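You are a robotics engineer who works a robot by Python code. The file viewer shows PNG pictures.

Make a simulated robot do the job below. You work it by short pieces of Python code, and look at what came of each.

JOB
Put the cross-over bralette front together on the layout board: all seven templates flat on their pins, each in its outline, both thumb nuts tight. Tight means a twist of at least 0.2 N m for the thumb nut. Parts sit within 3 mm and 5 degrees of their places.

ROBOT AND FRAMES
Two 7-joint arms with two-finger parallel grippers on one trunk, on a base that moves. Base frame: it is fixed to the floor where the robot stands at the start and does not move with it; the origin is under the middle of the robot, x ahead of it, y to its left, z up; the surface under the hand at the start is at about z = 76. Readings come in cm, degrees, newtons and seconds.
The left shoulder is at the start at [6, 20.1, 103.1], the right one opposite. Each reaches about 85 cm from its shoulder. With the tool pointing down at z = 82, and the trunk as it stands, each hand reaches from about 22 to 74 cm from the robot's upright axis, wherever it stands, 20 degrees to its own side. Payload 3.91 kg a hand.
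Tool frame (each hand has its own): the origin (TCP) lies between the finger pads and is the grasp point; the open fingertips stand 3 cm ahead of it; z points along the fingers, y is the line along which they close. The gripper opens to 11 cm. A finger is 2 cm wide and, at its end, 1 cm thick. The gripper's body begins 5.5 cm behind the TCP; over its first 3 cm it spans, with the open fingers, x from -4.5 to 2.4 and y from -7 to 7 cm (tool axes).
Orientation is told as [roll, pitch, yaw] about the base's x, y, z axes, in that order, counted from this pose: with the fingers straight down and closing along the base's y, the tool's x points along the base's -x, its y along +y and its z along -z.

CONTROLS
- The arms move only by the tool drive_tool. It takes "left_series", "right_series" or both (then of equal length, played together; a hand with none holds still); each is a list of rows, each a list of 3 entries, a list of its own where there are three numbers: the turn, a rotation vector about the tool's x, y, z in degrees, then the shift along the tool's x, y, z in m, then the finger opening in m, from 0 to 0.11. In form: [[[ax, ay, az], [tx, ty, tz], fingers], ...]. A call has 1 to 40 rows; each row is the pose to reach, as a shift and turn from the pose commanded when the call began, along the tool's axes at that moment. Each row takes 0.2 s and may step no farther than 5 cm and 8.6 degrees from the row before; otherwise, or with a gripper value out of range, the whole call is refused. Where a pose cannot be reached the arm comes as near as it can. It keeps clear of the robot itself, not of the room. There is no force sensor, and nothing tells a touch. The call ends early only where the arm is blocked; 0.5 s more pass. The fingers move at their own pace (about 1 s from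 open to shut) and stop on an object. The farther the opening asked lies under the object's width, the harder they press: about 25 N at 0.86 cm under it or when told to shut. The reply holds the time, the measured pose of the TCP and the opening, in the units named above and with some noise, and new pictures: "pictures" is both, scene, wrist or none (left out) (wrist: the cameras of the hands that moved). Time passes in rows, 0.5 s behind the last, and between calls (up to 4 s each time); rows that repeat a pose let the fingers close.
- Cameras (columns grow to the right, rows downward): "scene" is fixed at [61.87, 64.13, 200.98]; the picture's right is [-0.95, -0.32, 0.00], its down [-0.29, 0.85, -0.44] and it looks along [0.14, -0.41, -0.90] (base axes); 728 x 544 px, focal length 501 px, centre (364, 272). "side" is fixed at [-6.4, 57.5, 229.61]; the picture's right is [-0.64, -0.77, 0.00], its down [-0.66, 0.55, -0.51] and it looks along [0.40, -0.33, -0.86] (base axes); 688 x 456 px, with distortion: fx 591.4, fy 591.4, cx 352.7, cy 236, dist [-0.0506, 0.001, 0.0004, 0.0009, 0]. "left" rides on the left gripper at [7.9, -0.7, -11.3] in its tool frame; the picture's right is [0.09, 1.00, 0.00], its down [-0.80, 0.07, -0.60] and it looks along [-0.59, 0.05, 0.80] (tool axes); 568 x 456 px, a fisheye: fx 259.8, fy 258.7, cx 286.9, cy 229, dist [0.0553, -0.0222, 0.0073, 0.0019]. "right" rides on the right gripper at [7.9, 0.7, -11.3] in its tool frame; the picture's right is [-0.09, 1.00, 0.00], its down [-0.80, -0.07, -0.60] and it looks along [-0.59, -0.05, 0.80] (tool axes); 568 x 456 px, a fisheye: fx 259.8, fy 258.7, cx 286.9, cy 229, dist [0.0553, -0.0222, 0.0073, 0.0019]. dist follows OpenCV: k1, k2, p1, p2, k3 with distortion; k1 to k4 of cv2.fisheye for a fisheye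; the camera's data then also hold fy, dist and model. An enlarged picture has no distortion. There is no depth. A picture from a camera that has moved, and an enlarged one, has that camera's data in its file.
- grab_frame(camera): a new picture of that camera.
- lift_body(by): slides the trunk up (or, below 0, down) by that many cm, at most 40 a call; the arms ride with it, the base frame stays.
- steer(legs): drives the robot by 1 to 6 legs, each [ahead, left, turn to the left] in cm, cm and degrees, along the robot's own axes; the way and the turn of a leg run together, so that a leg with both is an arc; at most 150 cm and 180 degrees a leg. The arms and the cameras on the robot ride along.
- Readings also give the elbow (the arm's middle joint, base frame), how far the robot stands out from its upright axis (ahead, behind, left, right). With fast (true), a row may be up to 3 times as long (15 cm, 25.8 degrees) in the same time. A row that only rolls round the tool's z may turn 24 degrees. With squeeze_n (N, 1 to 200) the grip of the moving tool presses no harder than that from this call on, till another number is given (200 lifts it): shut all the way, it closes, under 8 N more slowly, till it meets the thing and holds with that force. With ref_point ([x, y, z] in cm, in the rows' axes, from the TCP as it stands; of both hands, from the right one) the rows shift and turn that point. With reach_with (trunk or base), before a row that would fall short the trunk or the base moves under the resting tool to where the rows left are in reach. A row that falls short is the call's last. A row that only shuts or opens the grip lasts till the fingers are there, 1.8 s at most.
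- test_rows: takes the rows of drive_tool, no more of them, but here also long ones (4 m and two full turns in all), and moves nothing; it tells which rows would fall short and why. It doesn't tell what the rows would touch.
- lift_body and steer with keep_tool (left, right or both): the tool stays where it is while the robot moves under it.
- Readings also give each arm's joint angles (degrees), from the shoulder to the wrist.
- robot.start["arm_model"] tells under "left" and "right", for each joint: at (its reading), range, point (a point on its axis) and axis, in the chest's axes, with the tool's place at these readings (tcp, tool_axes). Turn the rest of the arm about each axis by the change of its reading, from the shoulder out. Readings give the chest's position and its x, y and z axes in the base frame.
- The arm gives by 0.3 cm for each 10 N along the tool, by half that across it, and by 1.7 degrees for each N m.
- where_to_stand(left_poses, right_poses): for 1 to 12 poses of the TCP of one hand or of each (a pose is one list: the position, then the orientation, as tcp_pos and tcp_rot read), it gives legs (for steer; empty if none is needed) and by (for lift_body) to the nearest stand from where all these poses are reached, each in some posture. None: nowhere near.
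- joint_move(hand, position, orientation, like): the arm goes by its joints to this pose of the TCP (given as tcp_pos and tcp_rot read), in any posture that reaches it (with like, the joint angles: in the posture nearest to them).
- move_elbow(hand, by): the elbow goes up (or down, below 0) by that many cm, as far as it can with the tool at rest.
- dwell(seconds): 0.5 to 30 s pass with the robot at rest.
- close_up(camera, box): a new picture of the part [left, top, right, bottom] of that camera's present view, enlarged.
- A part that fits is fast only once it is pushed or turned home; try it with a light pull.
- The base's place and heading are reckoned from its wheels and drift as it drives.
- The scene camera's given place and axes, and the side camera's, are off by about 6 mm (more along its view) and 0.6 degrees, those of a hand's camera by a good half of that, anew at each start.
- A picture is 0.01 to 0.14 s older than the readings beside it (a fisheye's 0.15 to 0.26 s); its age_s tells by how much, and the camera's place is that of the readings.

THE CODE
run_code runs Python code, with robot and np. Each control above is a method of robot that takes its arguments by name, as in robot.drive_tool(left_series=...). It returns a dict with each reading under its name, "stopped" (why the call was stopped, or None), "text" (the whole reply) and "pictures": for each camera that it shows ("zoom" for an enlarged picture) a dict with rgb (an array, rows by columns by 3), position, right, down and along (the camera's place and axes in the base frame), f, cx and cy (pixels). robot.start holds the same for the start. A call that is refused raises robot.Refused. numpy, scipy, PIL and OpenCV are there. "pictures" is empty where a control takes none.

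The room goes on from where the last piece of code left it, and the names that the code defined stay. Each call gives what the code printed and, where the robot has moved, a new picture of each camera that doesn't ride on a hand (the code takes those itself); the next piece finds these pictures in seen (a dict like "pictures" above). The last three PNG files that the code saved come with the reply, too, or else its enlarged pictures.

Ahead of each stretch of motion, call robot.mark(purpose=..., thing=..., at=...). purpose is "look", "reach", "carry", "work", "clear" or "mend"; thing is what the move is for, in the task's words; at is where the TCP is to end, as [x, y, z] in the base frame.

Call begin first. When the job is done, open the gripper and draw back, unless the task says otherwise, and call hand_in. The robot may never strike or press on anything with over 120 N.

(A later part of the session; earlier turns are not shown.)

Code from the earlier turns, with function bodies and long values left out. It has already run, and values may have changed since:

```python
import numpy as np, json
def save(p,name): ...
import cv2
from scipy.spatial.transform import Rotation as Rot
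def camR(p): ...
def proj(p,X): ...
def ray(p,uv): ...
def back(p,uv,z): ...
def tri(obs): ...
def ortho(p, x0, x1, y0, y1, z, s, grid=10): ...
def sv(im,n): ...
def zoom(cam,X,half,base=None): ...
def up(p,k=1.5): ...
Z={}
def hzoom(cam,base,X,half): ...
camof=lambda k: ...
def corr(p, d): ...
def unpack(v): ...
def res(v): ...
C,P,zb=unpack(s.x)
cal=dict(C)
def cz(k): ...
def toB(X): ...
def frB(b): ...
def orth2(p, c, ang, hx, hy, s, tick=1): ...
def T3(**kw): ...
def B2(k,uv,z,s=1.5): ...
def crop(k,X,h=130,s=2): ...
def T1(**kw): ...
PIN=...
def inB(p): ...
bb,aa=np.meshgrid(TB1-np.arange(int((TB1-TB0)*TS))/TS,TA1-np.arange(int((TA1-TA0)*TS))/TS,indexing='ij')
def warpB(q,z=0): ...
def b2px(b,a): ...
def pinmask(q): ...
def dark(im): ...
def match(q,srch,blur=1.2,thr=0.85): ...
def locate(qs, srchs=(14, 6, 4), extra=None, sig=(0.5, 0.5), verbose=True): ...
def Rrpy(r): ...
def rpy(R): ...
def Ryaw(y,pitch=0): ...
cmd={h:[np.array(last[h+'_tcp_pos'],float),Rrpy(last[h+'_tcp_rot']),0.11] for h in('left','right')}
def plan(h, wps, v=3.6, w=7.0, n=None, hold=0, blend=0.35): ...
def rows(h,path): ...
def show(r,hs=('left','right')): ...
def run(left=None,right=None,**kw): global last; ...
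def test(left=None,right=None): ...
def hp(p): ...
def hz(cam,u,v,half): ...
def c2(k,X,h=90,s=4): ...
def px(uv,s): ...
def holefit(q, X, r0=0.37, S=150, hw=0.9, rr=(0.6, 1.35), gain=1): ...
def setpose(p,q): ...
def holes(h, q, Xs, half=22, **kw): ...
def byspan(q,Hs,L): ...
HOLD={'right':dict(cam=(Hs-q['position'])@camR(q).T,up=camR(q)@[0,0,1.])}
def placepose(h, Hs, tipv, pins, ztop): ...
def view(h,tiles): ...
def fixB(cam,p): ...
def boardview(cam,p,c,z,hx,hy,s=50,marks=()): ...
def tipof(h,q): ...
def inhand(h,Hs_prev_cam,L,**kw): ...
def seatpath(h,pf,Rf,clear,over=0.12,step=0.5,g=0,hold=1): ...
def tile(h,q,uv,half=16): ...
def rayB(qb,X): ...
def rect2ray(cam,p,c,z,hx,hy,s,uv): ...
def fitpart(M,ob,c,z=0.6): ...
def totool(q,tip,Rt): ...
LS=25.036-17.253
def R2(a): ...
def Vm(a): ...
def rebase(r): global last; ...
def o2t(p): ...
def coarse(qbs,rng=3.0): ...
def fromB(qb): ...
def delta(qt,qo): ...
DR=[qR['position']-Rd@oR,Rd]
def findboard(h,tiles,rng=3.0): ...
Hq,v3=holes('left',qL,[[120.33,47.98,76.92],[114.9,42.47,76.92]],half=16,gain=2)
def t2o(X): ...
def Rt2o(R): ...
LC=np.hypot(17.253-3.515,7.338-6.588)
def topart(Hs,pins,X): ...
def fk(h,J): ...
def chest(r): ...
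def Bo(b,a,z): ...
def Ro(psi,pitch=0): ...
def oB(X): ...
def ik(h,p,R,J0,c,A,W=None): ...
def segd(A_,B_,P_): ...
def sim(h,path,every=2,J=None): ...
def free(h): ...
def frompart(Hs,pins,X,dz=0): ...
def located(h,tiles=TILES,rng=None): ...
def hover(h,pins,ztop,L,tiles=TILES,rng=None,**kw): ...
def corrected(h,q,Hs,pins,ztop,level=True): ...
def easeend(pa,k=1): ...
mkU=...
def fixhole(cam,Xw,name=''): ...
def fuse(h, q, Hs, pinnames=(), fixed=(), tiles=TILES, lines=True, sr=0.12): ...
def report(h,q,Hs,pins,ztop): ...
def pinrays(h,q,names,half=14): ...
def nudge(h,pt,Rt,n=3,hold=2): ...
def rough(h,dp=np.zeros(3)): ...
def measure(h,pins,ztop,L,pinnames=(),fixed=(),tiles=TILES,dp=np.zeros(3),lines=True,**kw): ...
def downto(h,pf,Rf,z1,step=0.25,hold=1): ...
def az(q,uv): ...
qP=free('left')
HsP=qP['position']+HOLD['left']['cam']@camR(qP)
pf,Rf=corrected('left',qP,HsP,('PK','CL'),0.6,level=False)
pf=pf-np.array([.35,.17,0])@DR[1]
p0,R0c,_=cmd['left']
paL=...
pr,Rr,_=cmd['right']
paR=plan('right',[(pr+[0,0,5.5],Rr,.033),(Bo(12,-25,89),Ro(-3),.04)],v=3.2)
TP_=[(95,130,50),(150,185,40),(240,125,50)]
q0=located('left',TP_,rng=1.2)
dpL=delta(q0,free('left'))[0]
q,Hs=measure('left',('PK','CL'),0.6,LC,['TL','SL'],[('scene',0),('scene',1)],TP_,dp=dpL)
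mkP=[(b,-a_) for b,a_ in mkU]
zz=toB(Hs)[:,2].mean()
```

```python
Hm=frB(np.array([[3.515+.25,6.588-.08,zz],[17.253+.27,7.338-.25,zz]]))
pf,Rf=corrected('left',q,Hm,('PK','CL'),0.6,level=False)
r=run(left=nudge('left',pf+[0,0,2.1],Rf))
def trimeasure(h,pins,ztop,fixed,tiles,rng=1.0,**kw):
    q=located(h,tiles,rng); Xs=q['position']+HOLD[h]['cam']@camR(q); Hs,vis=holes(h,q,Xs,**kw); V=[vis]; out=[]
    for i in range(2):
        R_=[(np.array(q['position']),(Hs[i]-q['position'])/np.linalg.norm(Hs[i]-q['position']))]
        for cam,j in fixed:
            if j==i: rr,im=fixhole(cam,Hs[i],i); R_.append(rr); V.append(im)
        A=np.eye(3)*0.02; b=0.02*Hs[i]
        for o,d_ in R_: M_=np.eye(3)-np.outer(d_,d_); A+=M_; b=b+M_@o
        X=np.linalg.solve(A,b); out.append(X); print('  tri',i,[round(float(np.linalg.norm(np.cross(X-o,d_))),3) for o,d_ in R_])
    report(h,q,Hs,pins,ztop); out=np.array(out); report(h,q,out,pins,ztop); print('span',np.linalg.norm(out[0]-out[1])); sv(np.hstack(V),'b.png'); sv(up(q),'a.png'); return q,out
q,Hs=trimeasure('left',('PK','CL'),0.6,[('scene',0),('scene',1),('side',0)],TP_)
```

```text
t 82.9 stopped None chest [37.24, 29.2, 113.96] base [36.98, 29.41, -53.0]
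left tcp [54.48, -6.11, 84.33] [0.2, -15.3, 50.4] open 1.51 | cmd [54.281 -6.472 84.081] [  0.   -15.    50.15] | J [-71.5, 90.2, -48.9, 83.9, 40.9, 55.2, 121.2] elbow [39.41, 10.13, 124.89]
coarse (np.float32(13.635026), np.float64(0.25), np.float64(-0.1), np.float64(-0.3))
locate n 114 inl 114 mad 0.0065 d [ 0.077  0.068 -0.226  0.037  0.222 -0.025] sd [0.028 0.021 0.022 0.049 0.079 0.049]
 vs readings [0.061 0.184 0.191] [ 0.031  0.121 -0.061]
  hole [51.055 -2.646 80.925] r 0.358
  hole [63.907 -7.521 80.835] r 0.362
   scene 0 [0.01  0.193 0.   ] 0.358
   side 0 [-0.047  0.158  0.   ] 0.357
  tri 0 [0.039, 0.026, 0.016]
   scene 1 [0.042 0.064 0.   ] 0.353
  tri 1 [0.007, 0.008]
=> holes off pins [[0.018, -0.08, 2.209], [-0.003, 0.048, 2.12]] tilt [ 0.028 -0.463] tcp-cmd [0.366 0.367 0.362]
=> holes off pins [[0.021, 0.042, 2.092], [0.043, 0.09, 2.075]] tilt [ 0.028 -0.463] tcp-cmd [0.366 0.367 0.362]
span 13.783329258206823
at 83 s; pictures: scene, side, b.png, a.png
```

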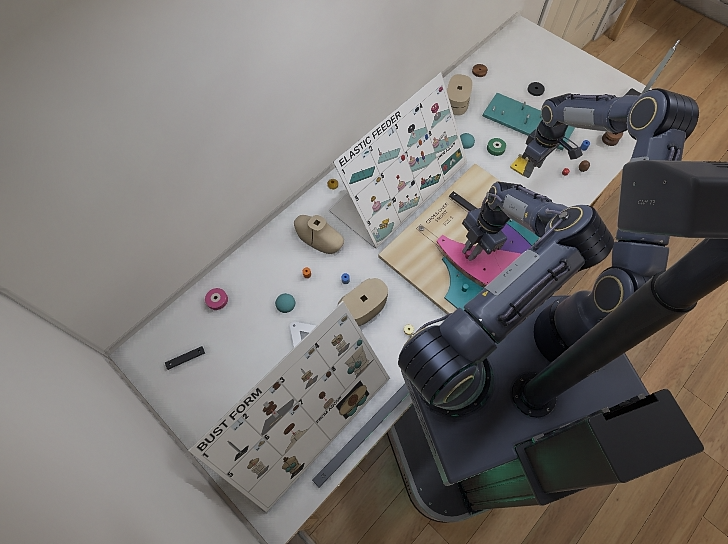

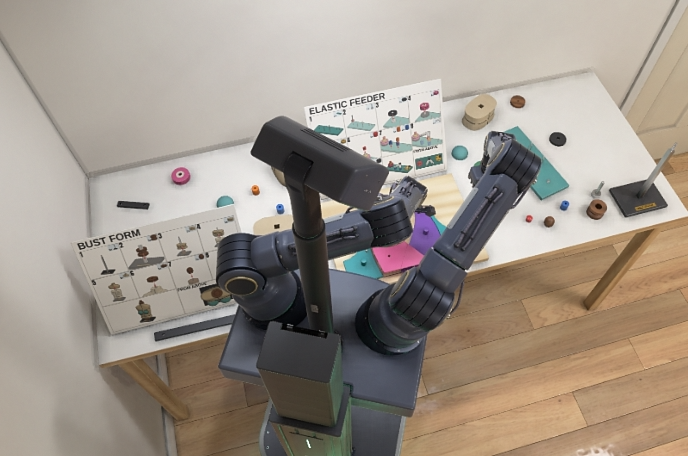

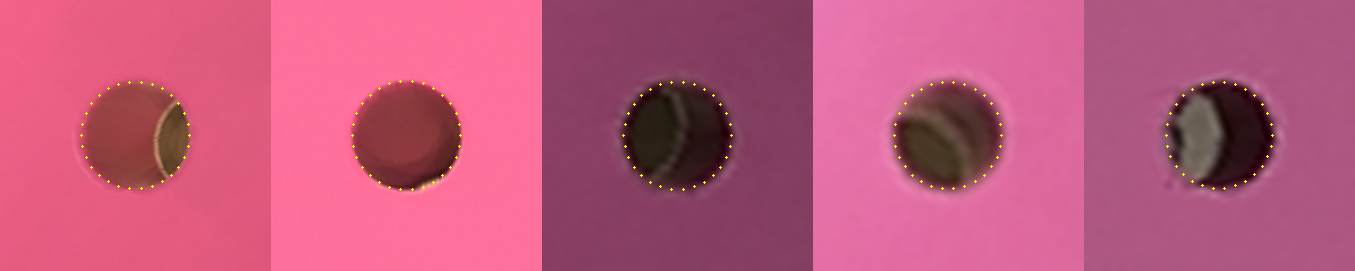

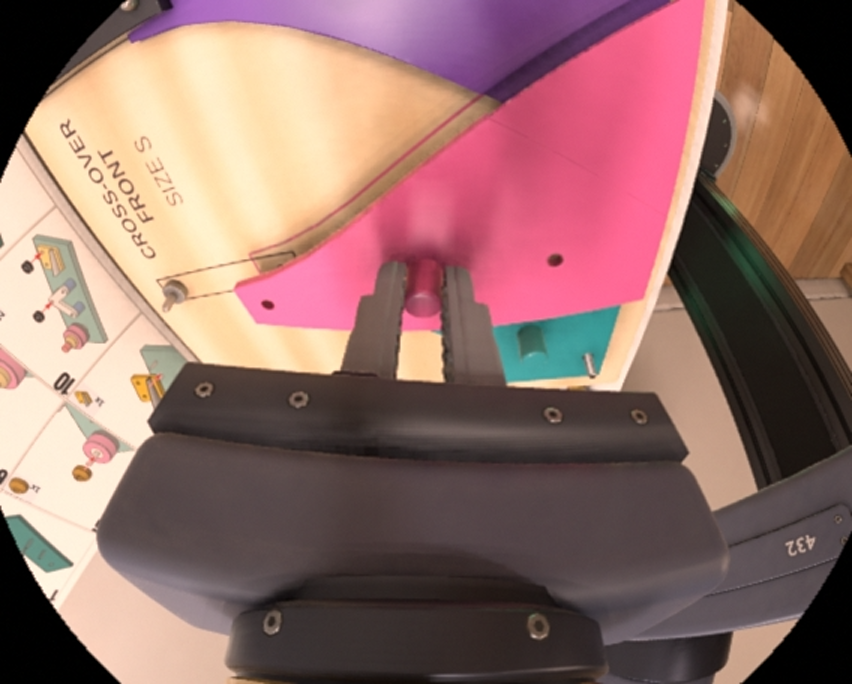

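```python
HOLD['left']['cam']=(Hs-q['position'])@camR(q).T
pf,Rf=corrected('left',q,Hs,('PK','CL'),0.6,level=False); Rf=Rot.from_euler('x',-0.2,degrees=True).as_matrix()@Rf
r=run(left=downto('left',pf,Rf,0.72))
q,Hs=trimeasure('left',('PK','CL'),0.6,[('scene',0),('scene',1),('side',0)],TP_)
```

```text
t 84.6 stopped None chest [37.24, 29.2, 113.95] base [36.98, 29.41, -53.0]
left tcp [54.31, -6.22, 83.14] [-0.1, -14.8, 50.0] open 1.51 | cmd [54.223 -6.513 82.718] [ -0.133 -14.847  49.989] | J [-71.0, 91.4, -47.9, 83.7, 41.5, 53.3, 120.9] elbow [39.33, 9.86, 124.25]
coarse (np.float32(15.01181), np.float64(-0.5), np.float64(-0.4), np.float64(-0.3))
locate n 108 inl 108 mad 0.0061 d [ 0.365  0.286 -0.221  0.113 -0.305  0.434] sd [0.029 0.031 0.026 0.066 0.09  0.053]
 vs readings [0.204 0.281 0.352] [-0.001  0.179 -0.012]
  hole [51.062 -2.471 79.644] r 0.361
  hole [63.911 -7.548 79.637] r 0.365
   scene 0 [ 0.012 -0.008  0.   ] 0.357
   side 0 [-0.016 -0.019  0.   ] 0.357
  tri 0 [0.008, 0.013, 0.017]
   scene 1 [-0.024 -0.034  0.   ] 0.362
  tri 1 [0.005, 0.005]
=> holes off pins [[-0.048, 0.082, 0.929], [0.012, 0.024, 0.922]] tilt [0.199 0.09 ] tcp-cmd [0.394 0.447 0.57 ]
=> holes off pins [[-0.048, 0.072, 0.929], [-0.013, 0.002, 0.946]] tilt [0.199 0.09 ] tcp-cmd [0.394 0.447 0.57 ]
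span 13.7896907994644
at 85 s; pictures: scene, side, b.png, a.png
```

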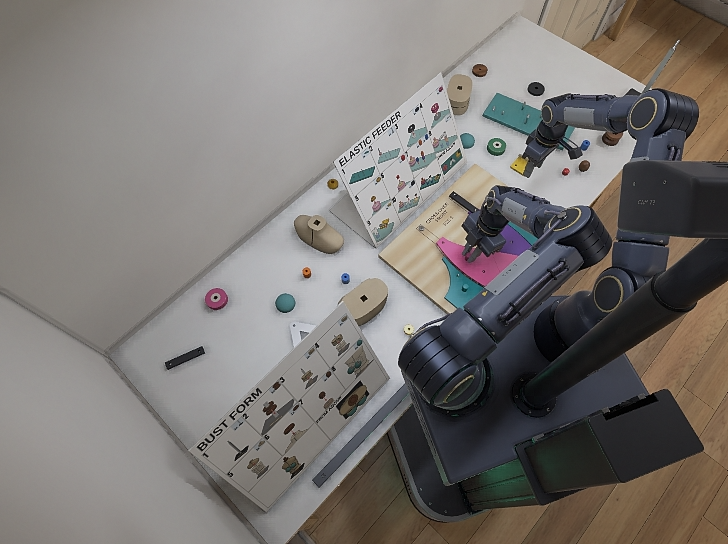

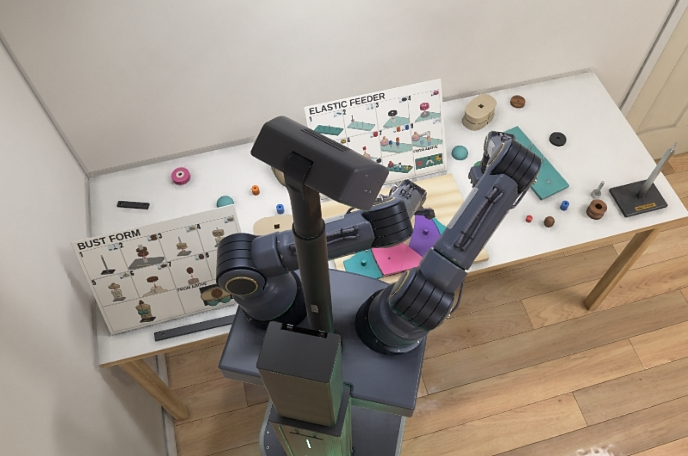

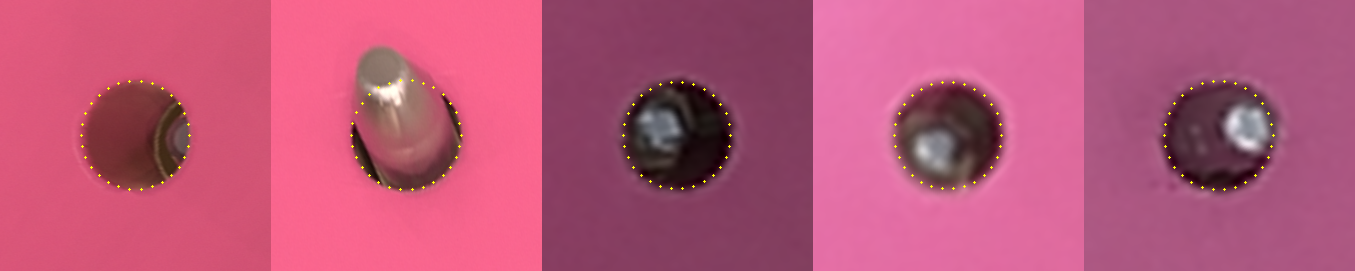

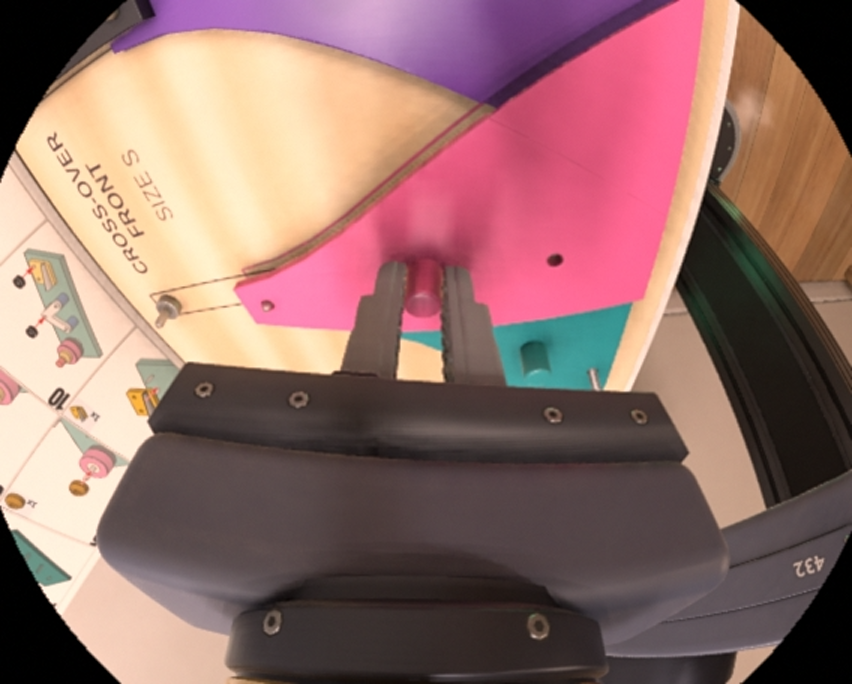

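```python
pf,Rf=corrected('left',q,Hs,('PK','CL'),0.6,level=False)
r=run(left=downto('left',pf,Rf,-0.1,step=0.28))
Z['t']=zoom('scene',frB([9,4,1]),61);Z['t2']=zoom('side',frB([4,3,1]),57)
sv(np.hstack([boardview('scene',Z['t'],(9,3),.6,12,9,40,mkP),boardview('side',Z['t2'],(9,3),.6,12,9,40,mkP)]),'b.png')
q=located('left',TP_,1.0); report('left',q,q['position']+HOLD['left']['cam']@camR(q),('PK','CL'),0.6); sv(up(q),'a.png')
```

```text
t 85.9 stopped None chest [37.24, 29.25, 113.97] base [36.99, 29.41, -53.0]
left tcp [54.39, -6.11, 82.17] [0.0, -14.8, 50.4] open 1.51 | cmd [54.237 -6.568 81.681] [ -0.133 -14.847  50.289] | J [-70.5, 92.6, -47.5, 82.7, 41.8, 53.1, 121.6] elbow [39.5, 9.45, 123.6]
coarse (np.float32(18.07574), np.float64(0.0), np.float64(-0.1), np.float64(-0.3))
locate n 106 inl 106 mad 0.0057 d [ 0.129  0.159 -0.14   0.302  0.058  0.107] sd [0.026 0.028 0.026 0.061 0.086 0.049]
 vs readings [0.098 0.297 0.208] [-0.184  0.267 -0.029]
=> holes off pins [[-0.052, -0.044, -0.01], [-0.029, -0.025, -0.009]] tilt [0.133 0.017] tcp-cmd [0.305 0.42  0.673]
at 86 s; pictures: scene, side, b.png, a.png
```

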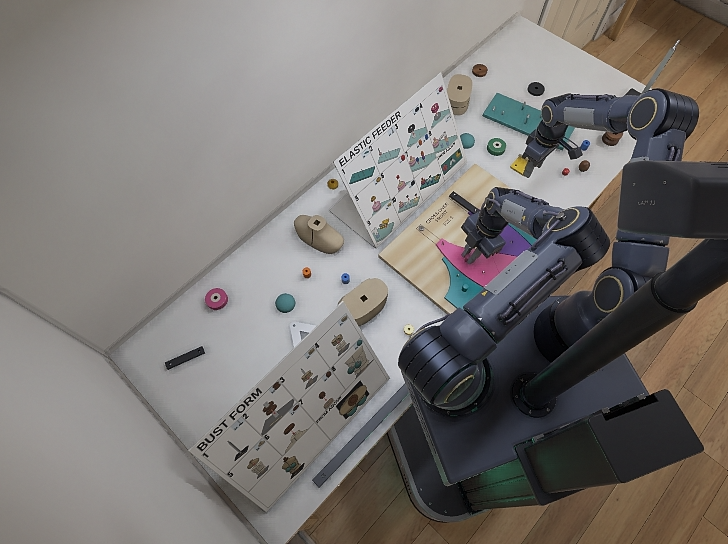

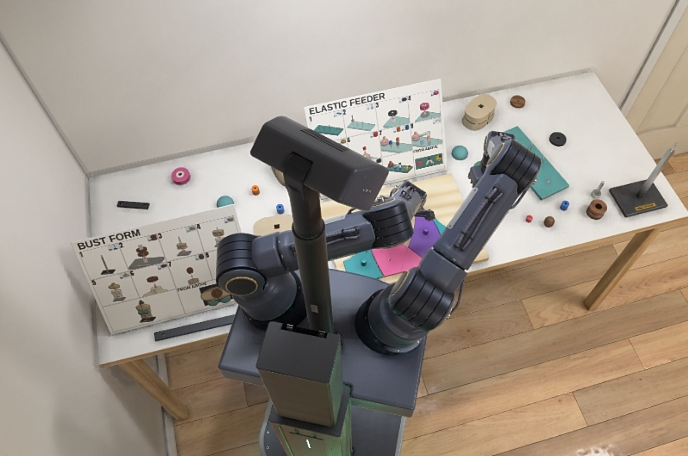

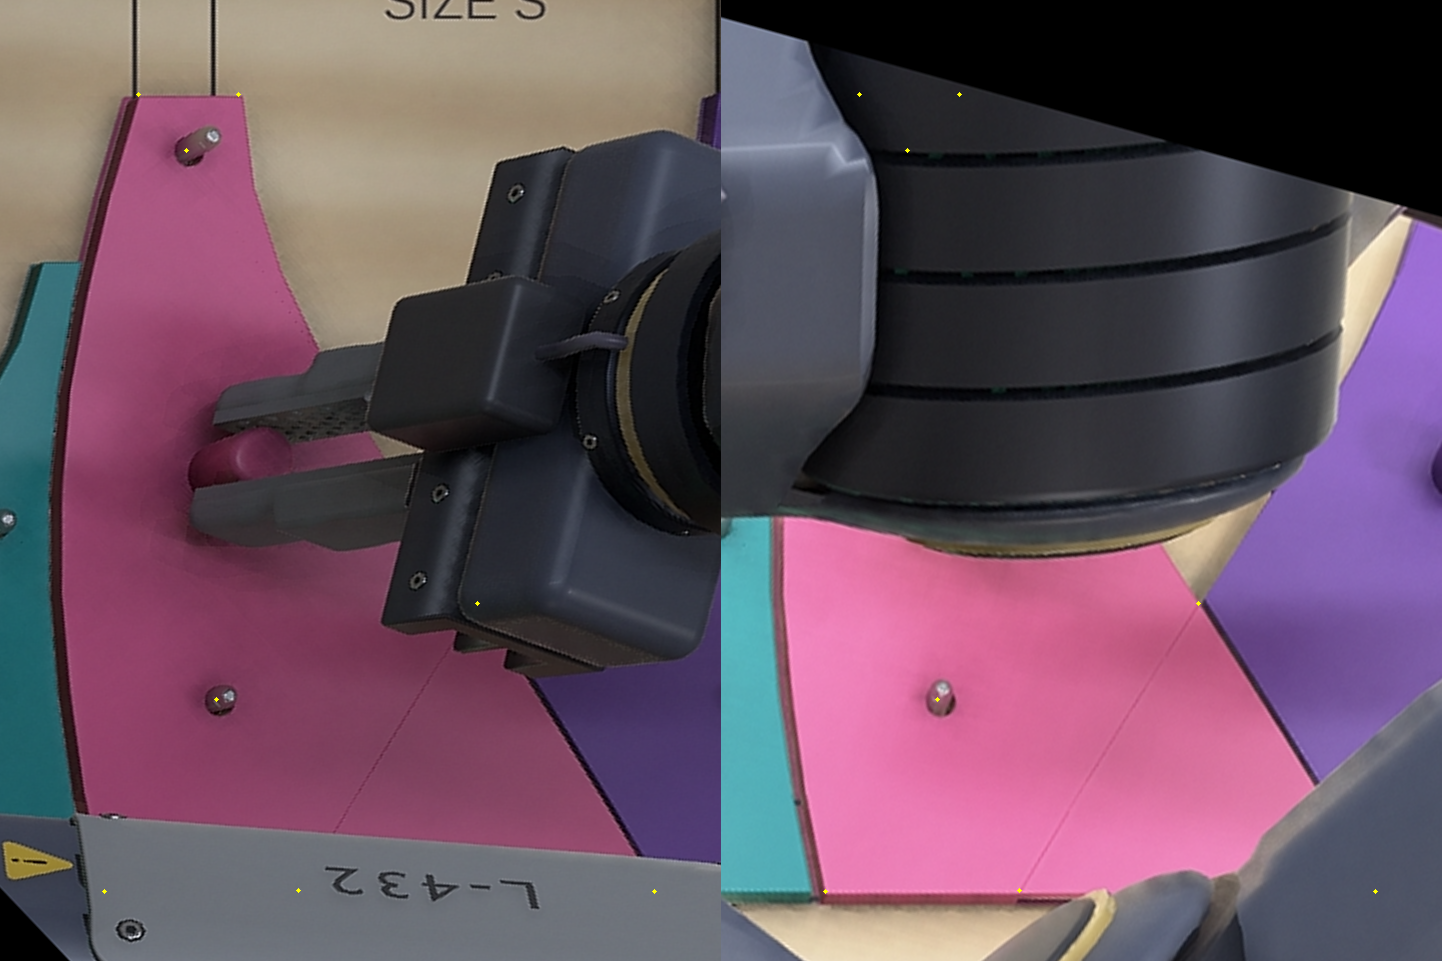

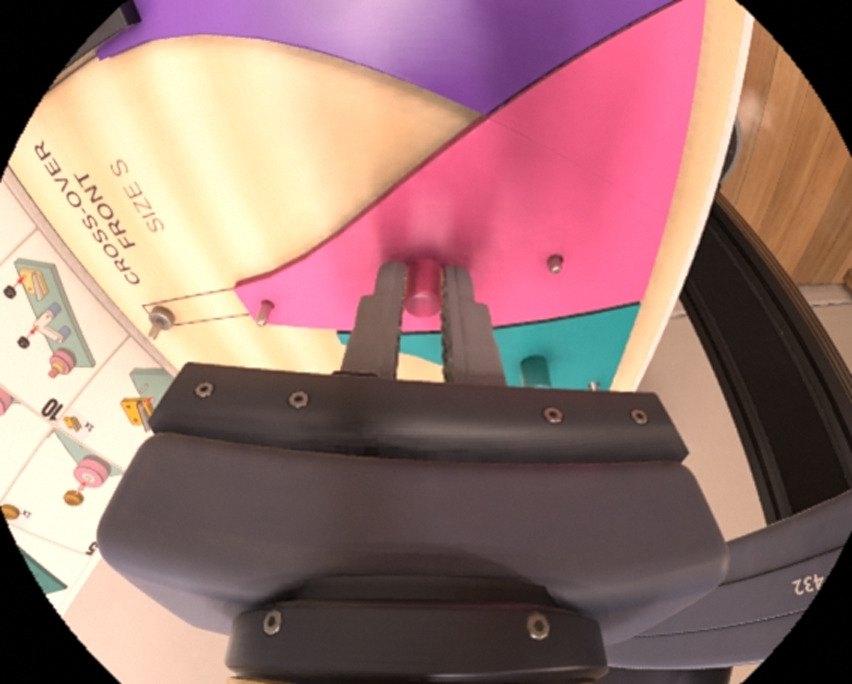

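```python
p0,R0c,_=cmd['left']; cB2=toB(Hq.mean(0)); dB=toB(Hq[0])-toB(Hq[1]); ps2=np.degrees(np.arctan2(dB[1],dB[0])); print(cB2,ps2)
offL=np.array([0.1,0.35,0.3]); pg=Bo(cB2[0],cB2[1],79.2)-offL
cmd['left'][2]=0.034
paL=plan('left',[(p0+[0,0,6],R0c,.034),(Bo(25,24,92),Ro(70,-6),.034),(Bo(36,46,92),Ro(ps2),.034),(pg+[0,0,10]+Bo(-1,-3,0)-Bo(0,0,0),Ro(ps2),.034),(pg+[0,0,3],Ro(ps2),.034)],v=3.7,hold=1)
cmd['left'][2]=0
J=sim('left',paL+[(pg,Ro(ps2),0)],2); test(left=paL+[(pg,Ro(ps2),0)])
```

```text
[44.48  77.713 -1.196] 69.60598582906523
0 [ 8.8  5.4 82.6] J [-70.  92. -48.  82.  41.  54. 122.] e0.01 elb [-11.  14. 124.] up 27.3 fore 33.6 wrist 23.1 hand 19.7
2 [ 9.7  6.4 87.7] J [-72.  86. -51.  87.  39.  56. 119.] e0.00 elb [-12.  15. 127.] up 27.3 fore 35.5 wrist 24.3 hand 21.5
4 [14.2 11.5 89.1] J [-67.  79. -52.  96.  39.  49. 107.] e0.00 elb [ -8.  16. 131.] up 27.3 fore 32.3 wrist 21.1 hand 18.3
6 [18.8 16.8 90.3] J [-59.  72. -53. 102.  38.  43.  94.] e0.00 elb [ -3.  18. 133.] up 27.3 fore 28.9 wrist 17.8 hand 14.8
8 [23.4 22.2 91.6] J [-50.  65. -55. 105.  36.  40.  83.] e0.00 elb [  2.  21. 135.] up 27.3 fore 25.4 wrist 14.6 hand 11.5
10 [27.1 28.2 92. ] J [-40.  59. -55. 107.  35.  37.  71.] e0.00 elb [  7.  25. 137.] up 27.3 fore 23.1 wrist 14.1 hand 10.0
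12 [30.3 34.5 92. ] J [-29.  54. -55. 106.  33.  36.  61.] e0.00 elb [ 11.  29. 137.] up 26.8 fore 19.8 wrist 16.8 hand 10.3
14 [33.5 40.9 92. ] J [-17.  51. -54. 102.  32.  38.  52.] e0.00 elb [ 15.  34. 137.] up 26.1 fore 19.3 wrist 16.4 hand 10.5
16 [36.4 47.4 91.8] J [ -6.  49. -53.  96.  31.  41.  44.] e0.00 elb [ 18.  38. 136.] up 25.1 fore 20.8 wrist 18.7 hand 12.2
18 [38.2 54.3 91.1] J [  5.  49. -51.  89.  31.  44.  37.] e0.00 elb [ 20.  43. 134.] up 24.1 fore 21.8 wrist 20.6 hand 14.2
20 [40.  61.1 90.3] J [ 16.  51. -49.  80.  31.  49.  31.] e0.00 elb [ 22.  47. 131.] up 22.8 fore 22.4 wrist 22.4 hand 16.2
22 [41.9 68.  89.6] J [ 28.  54. -48.  68.  32.  55.  27.] e0.00 elb [ 23.  51. 128.] up 21.0 fore 22.4 wrist 24.3 hand 18.2
24 [43.6 74.3 88.1] J [ 39.  60. -46.  52.  33.  62.  26.] e0.00 elb [ 24.  55. 123.] up 18.4 fore 20.5 wrist 25.7 hand 20.3
26 [44.4 77.  82.7] J [ 46.  69. -44.  39.  35.  63.  27.] e0.00 elb [ 24.  58. 117.] up 14.2 fore 16.0 wrist 24.8 hand 19.3
28 [44.5 77.4 81.9] J [ 47.  71. -44.  36.  35.  63.  27.] e0.00 elb [ 24.  59. 116.] up 13.5 fore 15.2 wrist 24.7 hand 19.2
29 [44.5 77.4 78.9] J [ 49.  75. -44.  33.  35.  62.  28.] e0.00 elb [ 24.  59. 114.] up 11.5 fore 13.0 wrist 24.2 hand 18.4
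30 every row is in reach
at 86 s; pictures: scene, side
```

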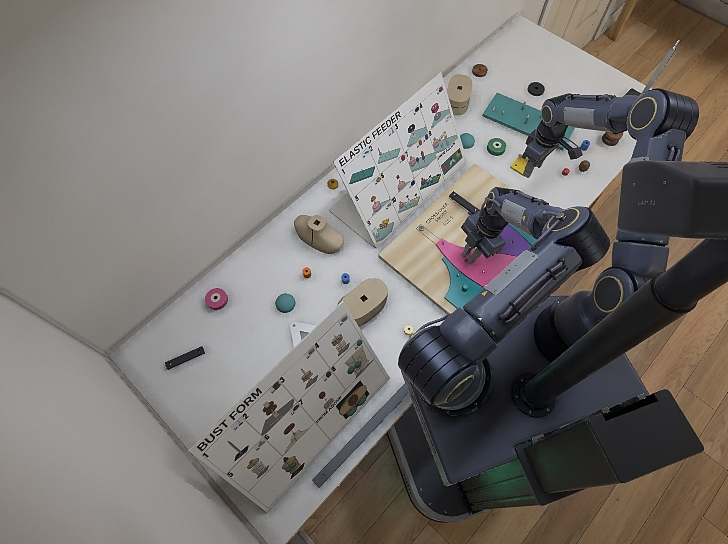

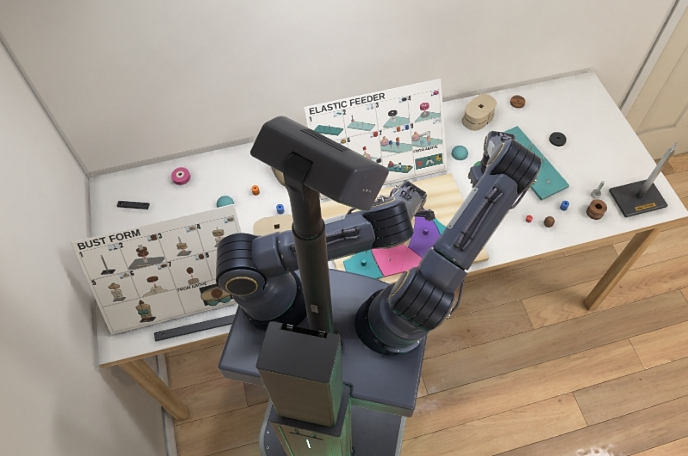

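```python
robot.mark(purpose='clear',thing='pink cup template',at=(p0+[0,0,6]).tolist())
r=run(left=[(p0,R0c,0.034)])
robot.mark(purpose='reach',thing='left strap template',at=pg.tolist())
r=run(left=paL); print(oB(r['left_elbow']))
q=free('left'); sv(up(q),'a.png')
Hs,vis=holes('left',q,Hq[::-1],gain=2); print(np.linalg.norm(Hs[0]-Hs[1])); Hs=byspan(q,Hs,LS); print(Hs,Hq,tipof('left',q)); sv(vis,'b.png')
```

```text
t 86.9 stopped None chest [37.23, 29.2, 113.95] base [36.98, 29.41, -53.0]
left tcp [54.27, -6.3, 81.95] [0.1, -14.9, 50.4] open 3.39 | cmd [54.237 -6.568 81.681] [ -0.133 -14.847  50.289] | J [-70.4, 92.9, -47.4, 82.5, 41.8, 53.0, 121.7] elbow [39.77, 9.39, 123.81]
t 93.9 stopped None chest [37.47, 29.28, 114.14] base [36.98, 29.41, -53.0]
left tcp [116.92, 43.96, 82.17] [-0.1, -0.1, 45.0] open 3.39 | cmd [117.125  43.459  81.9  ] [ 0.     0.    44.495] | J [47.4, 69.0, -42.8, 39.0, 33.5, 62.0, 26.8] elbow [90.07, 35.47, 117.5]
[ 23.43   58.639 117.5  ]
  hole [115.418  42.031  76.92 ] r 0.356
  hole [120.87   47.515  76.92 ] r 0.359
7.732662345314735
[[115.437  42.048  76.81 ]
 [120.924  47.568  76.81 ]] [[120.521  47.998  76.92 ]
 [115.053  42.497  76.92 ]] [117.651  45.313  79.188]
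at 94 s; pictures: scene, side, a.png, b.png
```

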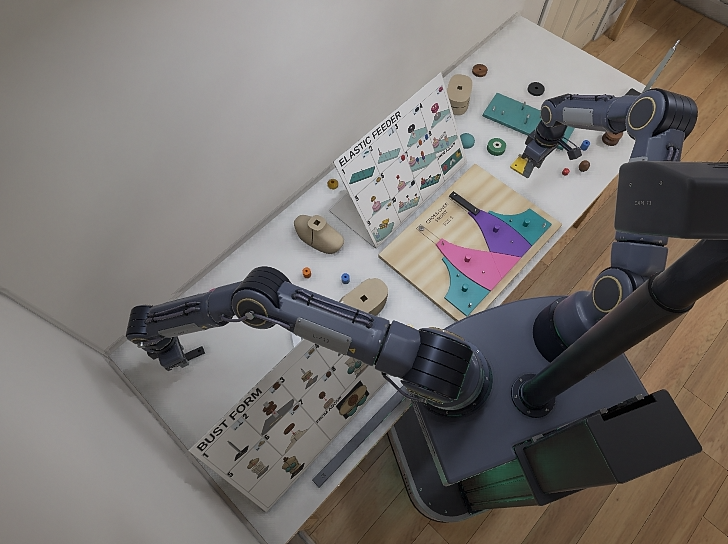

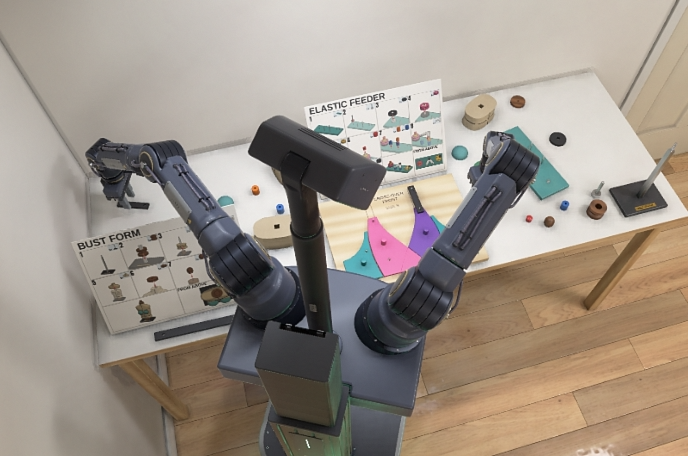

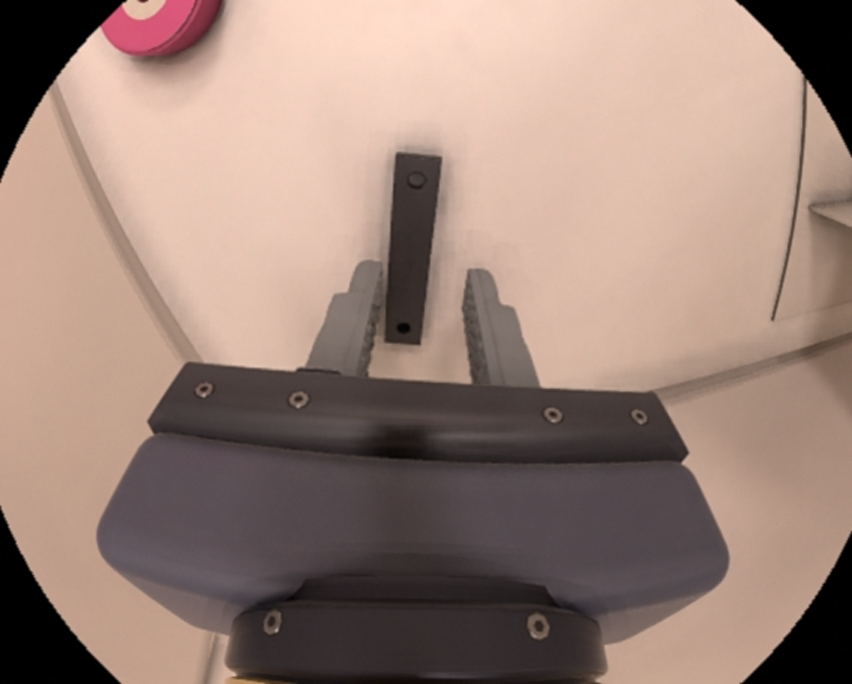

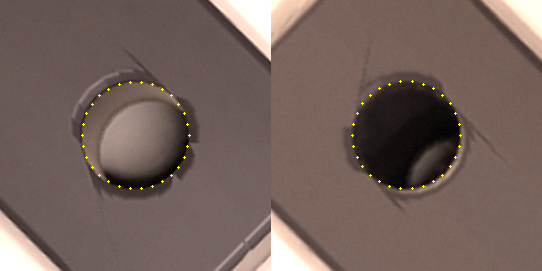

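```python
dl=Hs.mean(0)+[0,0,-0.63]-tipof('left',q); print(dl)
p=cmd['left'][0]+dl@DR[1]; Rg=cmd['left'][1]
r=run(left=plan('left',[(p+[0,0,1.8],Rg,.034),(p,Rg,.031)],v=0.9)+[(p,Rg,0.0)])
def inhand(h,Hs_prev_cam,L,**kw):
    q=free(h); Xs=q['position']+Hs_prev_cam@camR(q); Xs[:,2]=Xs[:,2].mean(); Hs,vis=holes(h,q,Xs,**kw); print('span',np.linalg.norm(Hs[0]-Hs[1])); Hs=byspan(q,Hs,L)
    HOLD[h]=dict(cam=(Hs-q['position'])@camR(q).T,up=camR(q)@[0,0,1.]); print('holes',Hs,'tip',tipof(h,q))
    sv(up(q),'a.png'); sv(vis,'b.png'); return q,Hs
q,Hs=inhand('left',(Hs-dl-q['position'])@camR(q).T,LS,gain=2)
def mosaic(cam,z,bs=(2,13,24),as_=(-14,0,14)):
    A=np.zeros(bb.shape+(3,)); Wt=np.zeros(bb.shape)
    for b in bs:
        for a_ in as_:
            zz_=zoom(cam,frB([b,a_,0]),57 if cam=='side' else 61); im,m=warpB(inB(corr(zz_,cal[cam])),z)
            w=cv2.distanceTransform(m.astype(np.uint8),cv2.DIST_L2,3); A+=im*w[...,None]; Wt+=w
    return (A/np.maximum(Wt,1e-6)[...,None]).astype('uint8')
MS=mosaic('scene',0.6); sv(MS,'c.png')
```

```text
[ 0.529 -0.505 -3.008]
t 96.0 stopped None chest [37.47, 29.28, 114.15] base [36.98, 29.41, -53.0]
left tcp [117.77, 43.46, 79.16] [0.2, 0.0, 44.5] open 1.91 | cmd [117.648  42.948  78.892] [ 0.     0.    44.495] | J [49.9, 74.6, -42.2, 31.1, 33.4, 63.2, 29.3] elbow [90.88, 36.2, 113.47]
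  hole [115.425  42.025  76.768] r 0.36
  hole [120.873  47.607  76.768] r 0.361
span 7.800205558685439
holes [[115.42   42.018  76.798]
 [120.856  47.588  76.798]] tip [118.148  44.84   76.138]
at 96 s; pictures: scene, side, a.png, b.png, c.png
```

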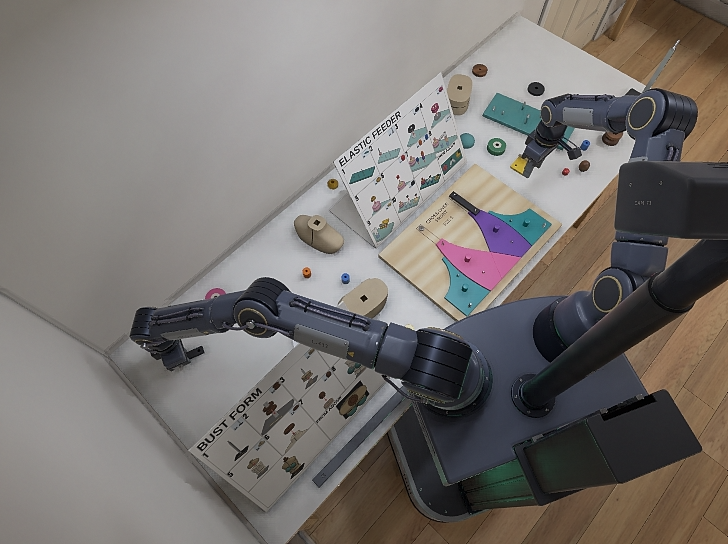

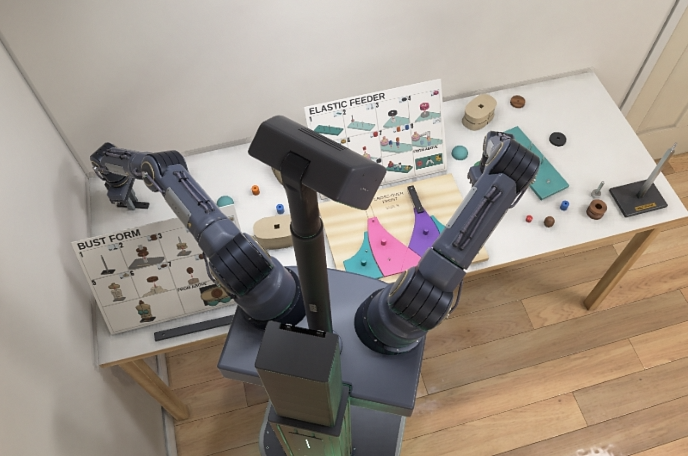

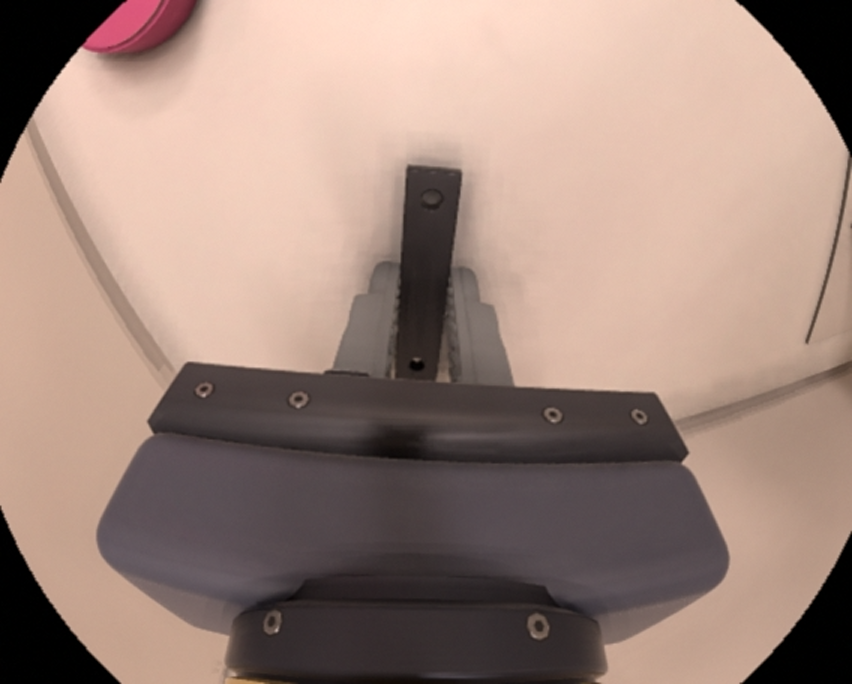

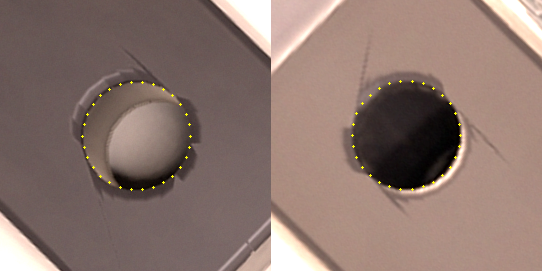

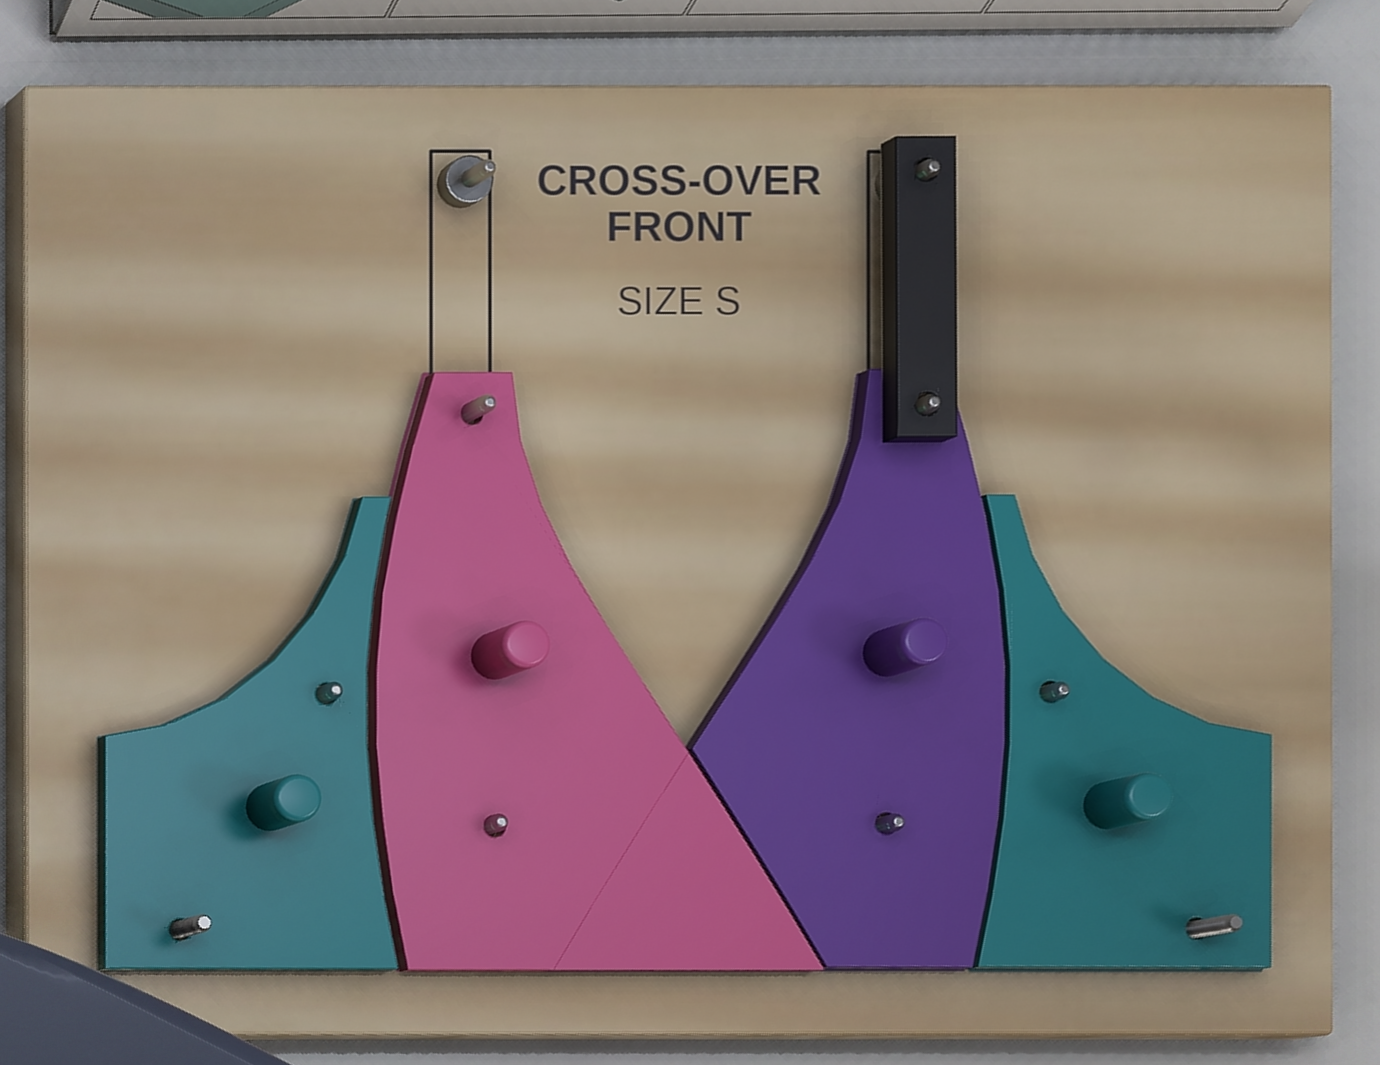

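```python
pf,Rf=corrected('left',q,Hs,('CL','TL'),1.4,level=False); pf=pf+np.array([-.55,.45,-.25])@DR[1]*0; print(oB(pf),rpy(Rf))
# the hand's offset by the board is known from the cups, so aim with that
pf=Bo(21.145,7.338,zb+1.4-0.66+3)-np.array([.35,.35,.35]); print(oB(pf))
p0,R0c,_=cmd['left']
paL=easeend(plan('left',[(p0+[0,0,5]+Bo(-.5,-1,0)-Bo(0,0,0),R0c,0),(Bo(41,69,90),R0c,0),(Bo(32,38,91.5),Ro(48),0),(pf+[0,0,6]+Bo(0.5,3,0)-Bo(0,0,0),Rf,0),(pf+[0,0,1.9],Rf,0)],v=3.6))
sim('left',paL,3); test(left=paL)
robot.mark(purpose='carry',thing='left strap template',at=pf.tolist())
r=run(left=paL)
TS2=[(170,190,55),(110,160,55),(200,130,55),(420,160,60)]
q,Hs,sh,a=hover('left',('CL','TL'),1.4,LS,tiles=TS2,rng=1.2,gain=1.6)
```

```text
[21.429  6.978 81.609] [  0.      0.    -25.629]
[20.977  6.873 81.506]
0 [45.1 76.9 79.7] J [ 49.  74. -42.  33.  33.  62.  29.] e0.00 elb [ 24.  59. 115.] up 12.2 fore 13.8 wrist 24.9 hand 19.2
3 [42.8 72.4 87.1] J [ 36.  59. -44.  58.  32.  57.  26.] e0.00 elb [ 24.  54. 125.] up 19.1 fore 20.8 wrist 25.2 hand 19.7
6 [39.5 63.7 90.3] J [ 21.  49. -47.  80.  29.  48.  26.] e0.00 elb [ 22.  49. 132.] up 22.9 fore 22.1 wrist 21.9 hand 15.5
9 [36.6 53.8 90.7] J [  6.  46. -47.  94.  26.  40.  29.] e0.00 elb [ 19.  44. 135.] up 24.6 fore 20.6 wrist 19.0 hand 11.6
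12 [33.7 43.8 91.2] J [ -9.  47. -47. 102.  25.  35.  35.] e0.00 elb [ 17.  38. 137.] up 25.7 fore 18.6 wrist 16.2 hand 10.5
15 [30.5 34.  90.9] J [-21.  50. -44. 105.  24.  33.  39.] e0.00 elb [ 14.  33. 138.] up 26.3 fore 19.4 wrist 16.1 hand 11.2
18 [26.9 24.4 89.6] J [-31.  56. -39. 103.  22.  31.  39.] e0.00 elb [ 11.  28. 137.] up 26.7 fore 21.2 wrist 11.3 hand 9.0
21 [23.3 14.8 88.2] J [-38.  64. -34.  96.  20.  34.  38.] e0.00 elb [  8.  24. 135.] up 26.9 fore 23.2 wrist 12.8 hand 11.3
24 [21.1  7.4 84.1] J [-41.  75. -30.  83.  19.  36.  40.] e0.00 elb [  7.  19. 130.] up 26.8 fore 23.0 wrist 12.6 hand 11.1
27 [21.   6.9 83.4] J [-41.  76. -30.  82.  19.  36.  40.] e0.00 elb [  7.  19. 129.] up 26.7 fore 22.7 wrist 12.3 hand 10.9
28 every row is in reach
t 102.4 stopped None chest [37.27, 29.23, 114.11] base [36.98, 29.41, -53.0]
left tcp [65.83, -10.08, 83.69] [0.0, -0.2, -25.5] open 1.91 | cmd [ 65.88  -10.362  83.406] [  0.      0.    -25.629] | J [-41.6, 75.4, -30.9, 83.5, 21.3, 36.0, 38.9] elbow [58.04, 6.85, 129.34]
coarse (np.float32(13.531012), np.float64(0.0), np.float64(-0.1), np.float64(0.0))
locate n 98 inl 98 mad 0.0031 d [ 0.047  0.099 -0.191  0.112  0.067  0.083] sd [0.036 0.053 0.04  0.138 0.116 0.072]
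 vs readings [0.073 0.014 0.213] [ 0.134  0.071 -0.026]
  hole [63.695 -7.587 81.472] r 0.36
  hole [ 70.767 -10.803  81.497] r 0.372
moved in hand [[-0.001, 0.005, 0.0], [-0.015, 0.006, 0.0]] span 7.769402604443949 7.783000000000001
holes off pins [[-0.169, -0.1, 1.957], [-0.183, -0.103, 1.982]] tilt [-0.127  0.169] turn 0.02 tcp-cmd [0.194 0.328 0.419]
at 102 s; pictures: scene, side, a.png, b.png
```

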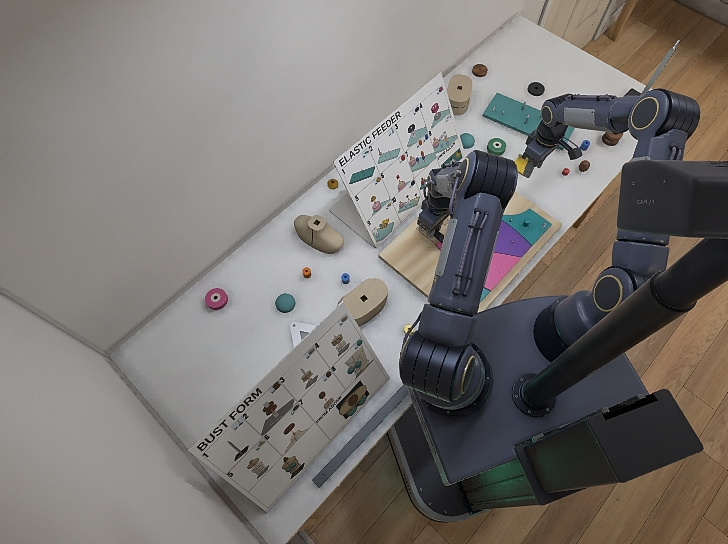

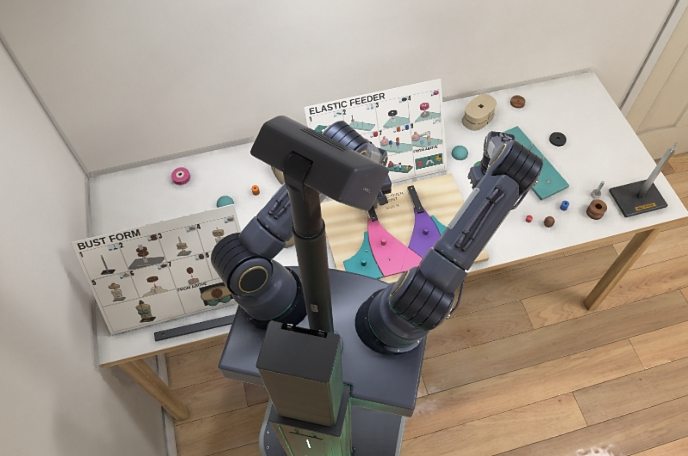

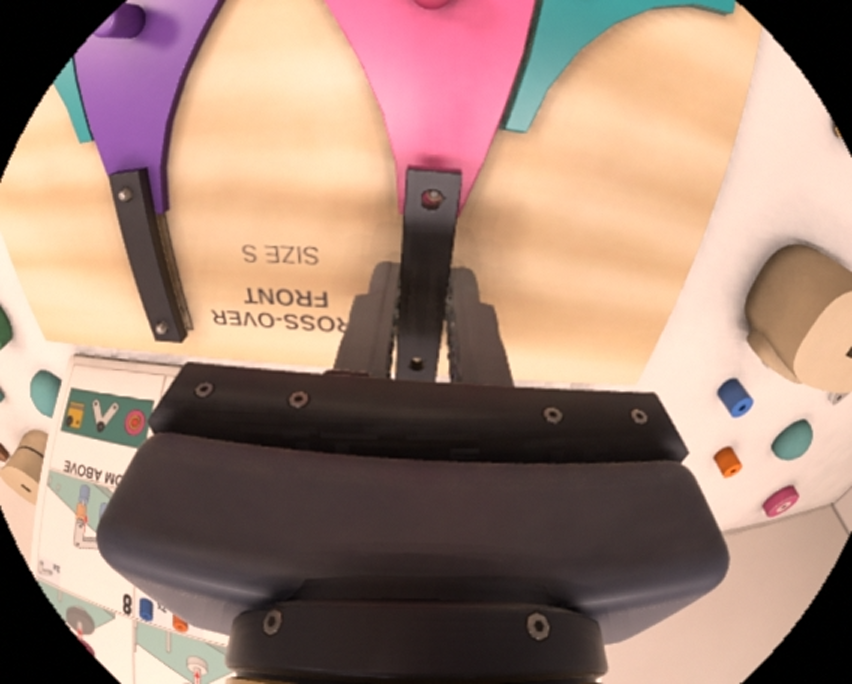

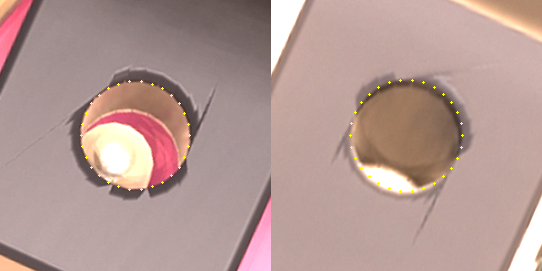

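```python
pf,Rf=corrected('left',q,Hs,('CL','TL'),1.4)
r=run(left=nudge('left',pf+[0,0,1.45],Rf))
q0=located('left',TS2,1.0); dpL=delta(q0,free('left'))[0]
q,Hs=measure('left',('CL','TL'),1.4,LS,['CR','TR'],[('side',0)],TS2,dp=dpL,gain=1.6)
Y,rr,im=holefit(tile('left',q,proj(q,frB(np.array(PIN['CL'])))[0],14),frB(np.array(PIN['CL'])),r0=0.118,S=250,hw=0.55,rr=(0.75,1.2)); print('CL pin',toB(Y)-PIN['CL']); sv(im,'a.png')
```

```text
t 103.4 stopped None chest [37.27, 29.22, 114.11] base [36.98, 29.41, -53.0]
left tcp [66.21, -9.93, 83.22] [0.0, -0.2, -25.5] open 1.91 | cmd [ 66.088 -10.352  82.886] [  0.1     0.187 -25.607] | J [-41.0, 76.0, -30.7, 83.3, 21.3, 35.5, 38.5] elbow [57.87, 6.73, 128.92]
coarse (np.float32(13.784055), np.float64(0.75), np.float64(-0.3), np.float64(-0.4))
locate n 104 inl 104 mad 0.0038 d [-0.146 -0.005 -0.159  0.115  0.491 -0.459] sd [0.033 0.047 0.038 0.126 0.111 0.068]
 vs readings [0.362 0.055 0.124] [ 0.15   0.067 -0.089]
  hole [64.123 -7.507 80.909] r 0.36
  hole [ 71.201 -10.711  80.948] r 0.372
moved in hand [[-0.001, 0.005, 0.0], [-0.016, 0.006, 0.0]] span 7.769 7.783
  pin CR [ 0.347  0.257 -0.   ] 0.118
  pin TR [-0.191  0.061 -0.   ] 0.118
   side 0 [-0.034  0.013  0.   ] 0.375
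 fuse lines 104 res [ 10.8 -10.4  12.7   3.6   8.5  -5.4  -0.6  -0.6   0. ] vs readings (array([0.339, 0.076, 0.102]), array([ 0.049,  0.038, -0.013]))
=> holes off pins [[0.145, 0.165, 1.368], [0.131, 0.174, 1.4]] tilt [-0.128  0.283] tcp-cmd [0.394 0.42  0.353]
CL pin [ 0.167  0.081 -0.   ]
at 103 s; pictures: scene, side, b.png, c.png, a.png
```

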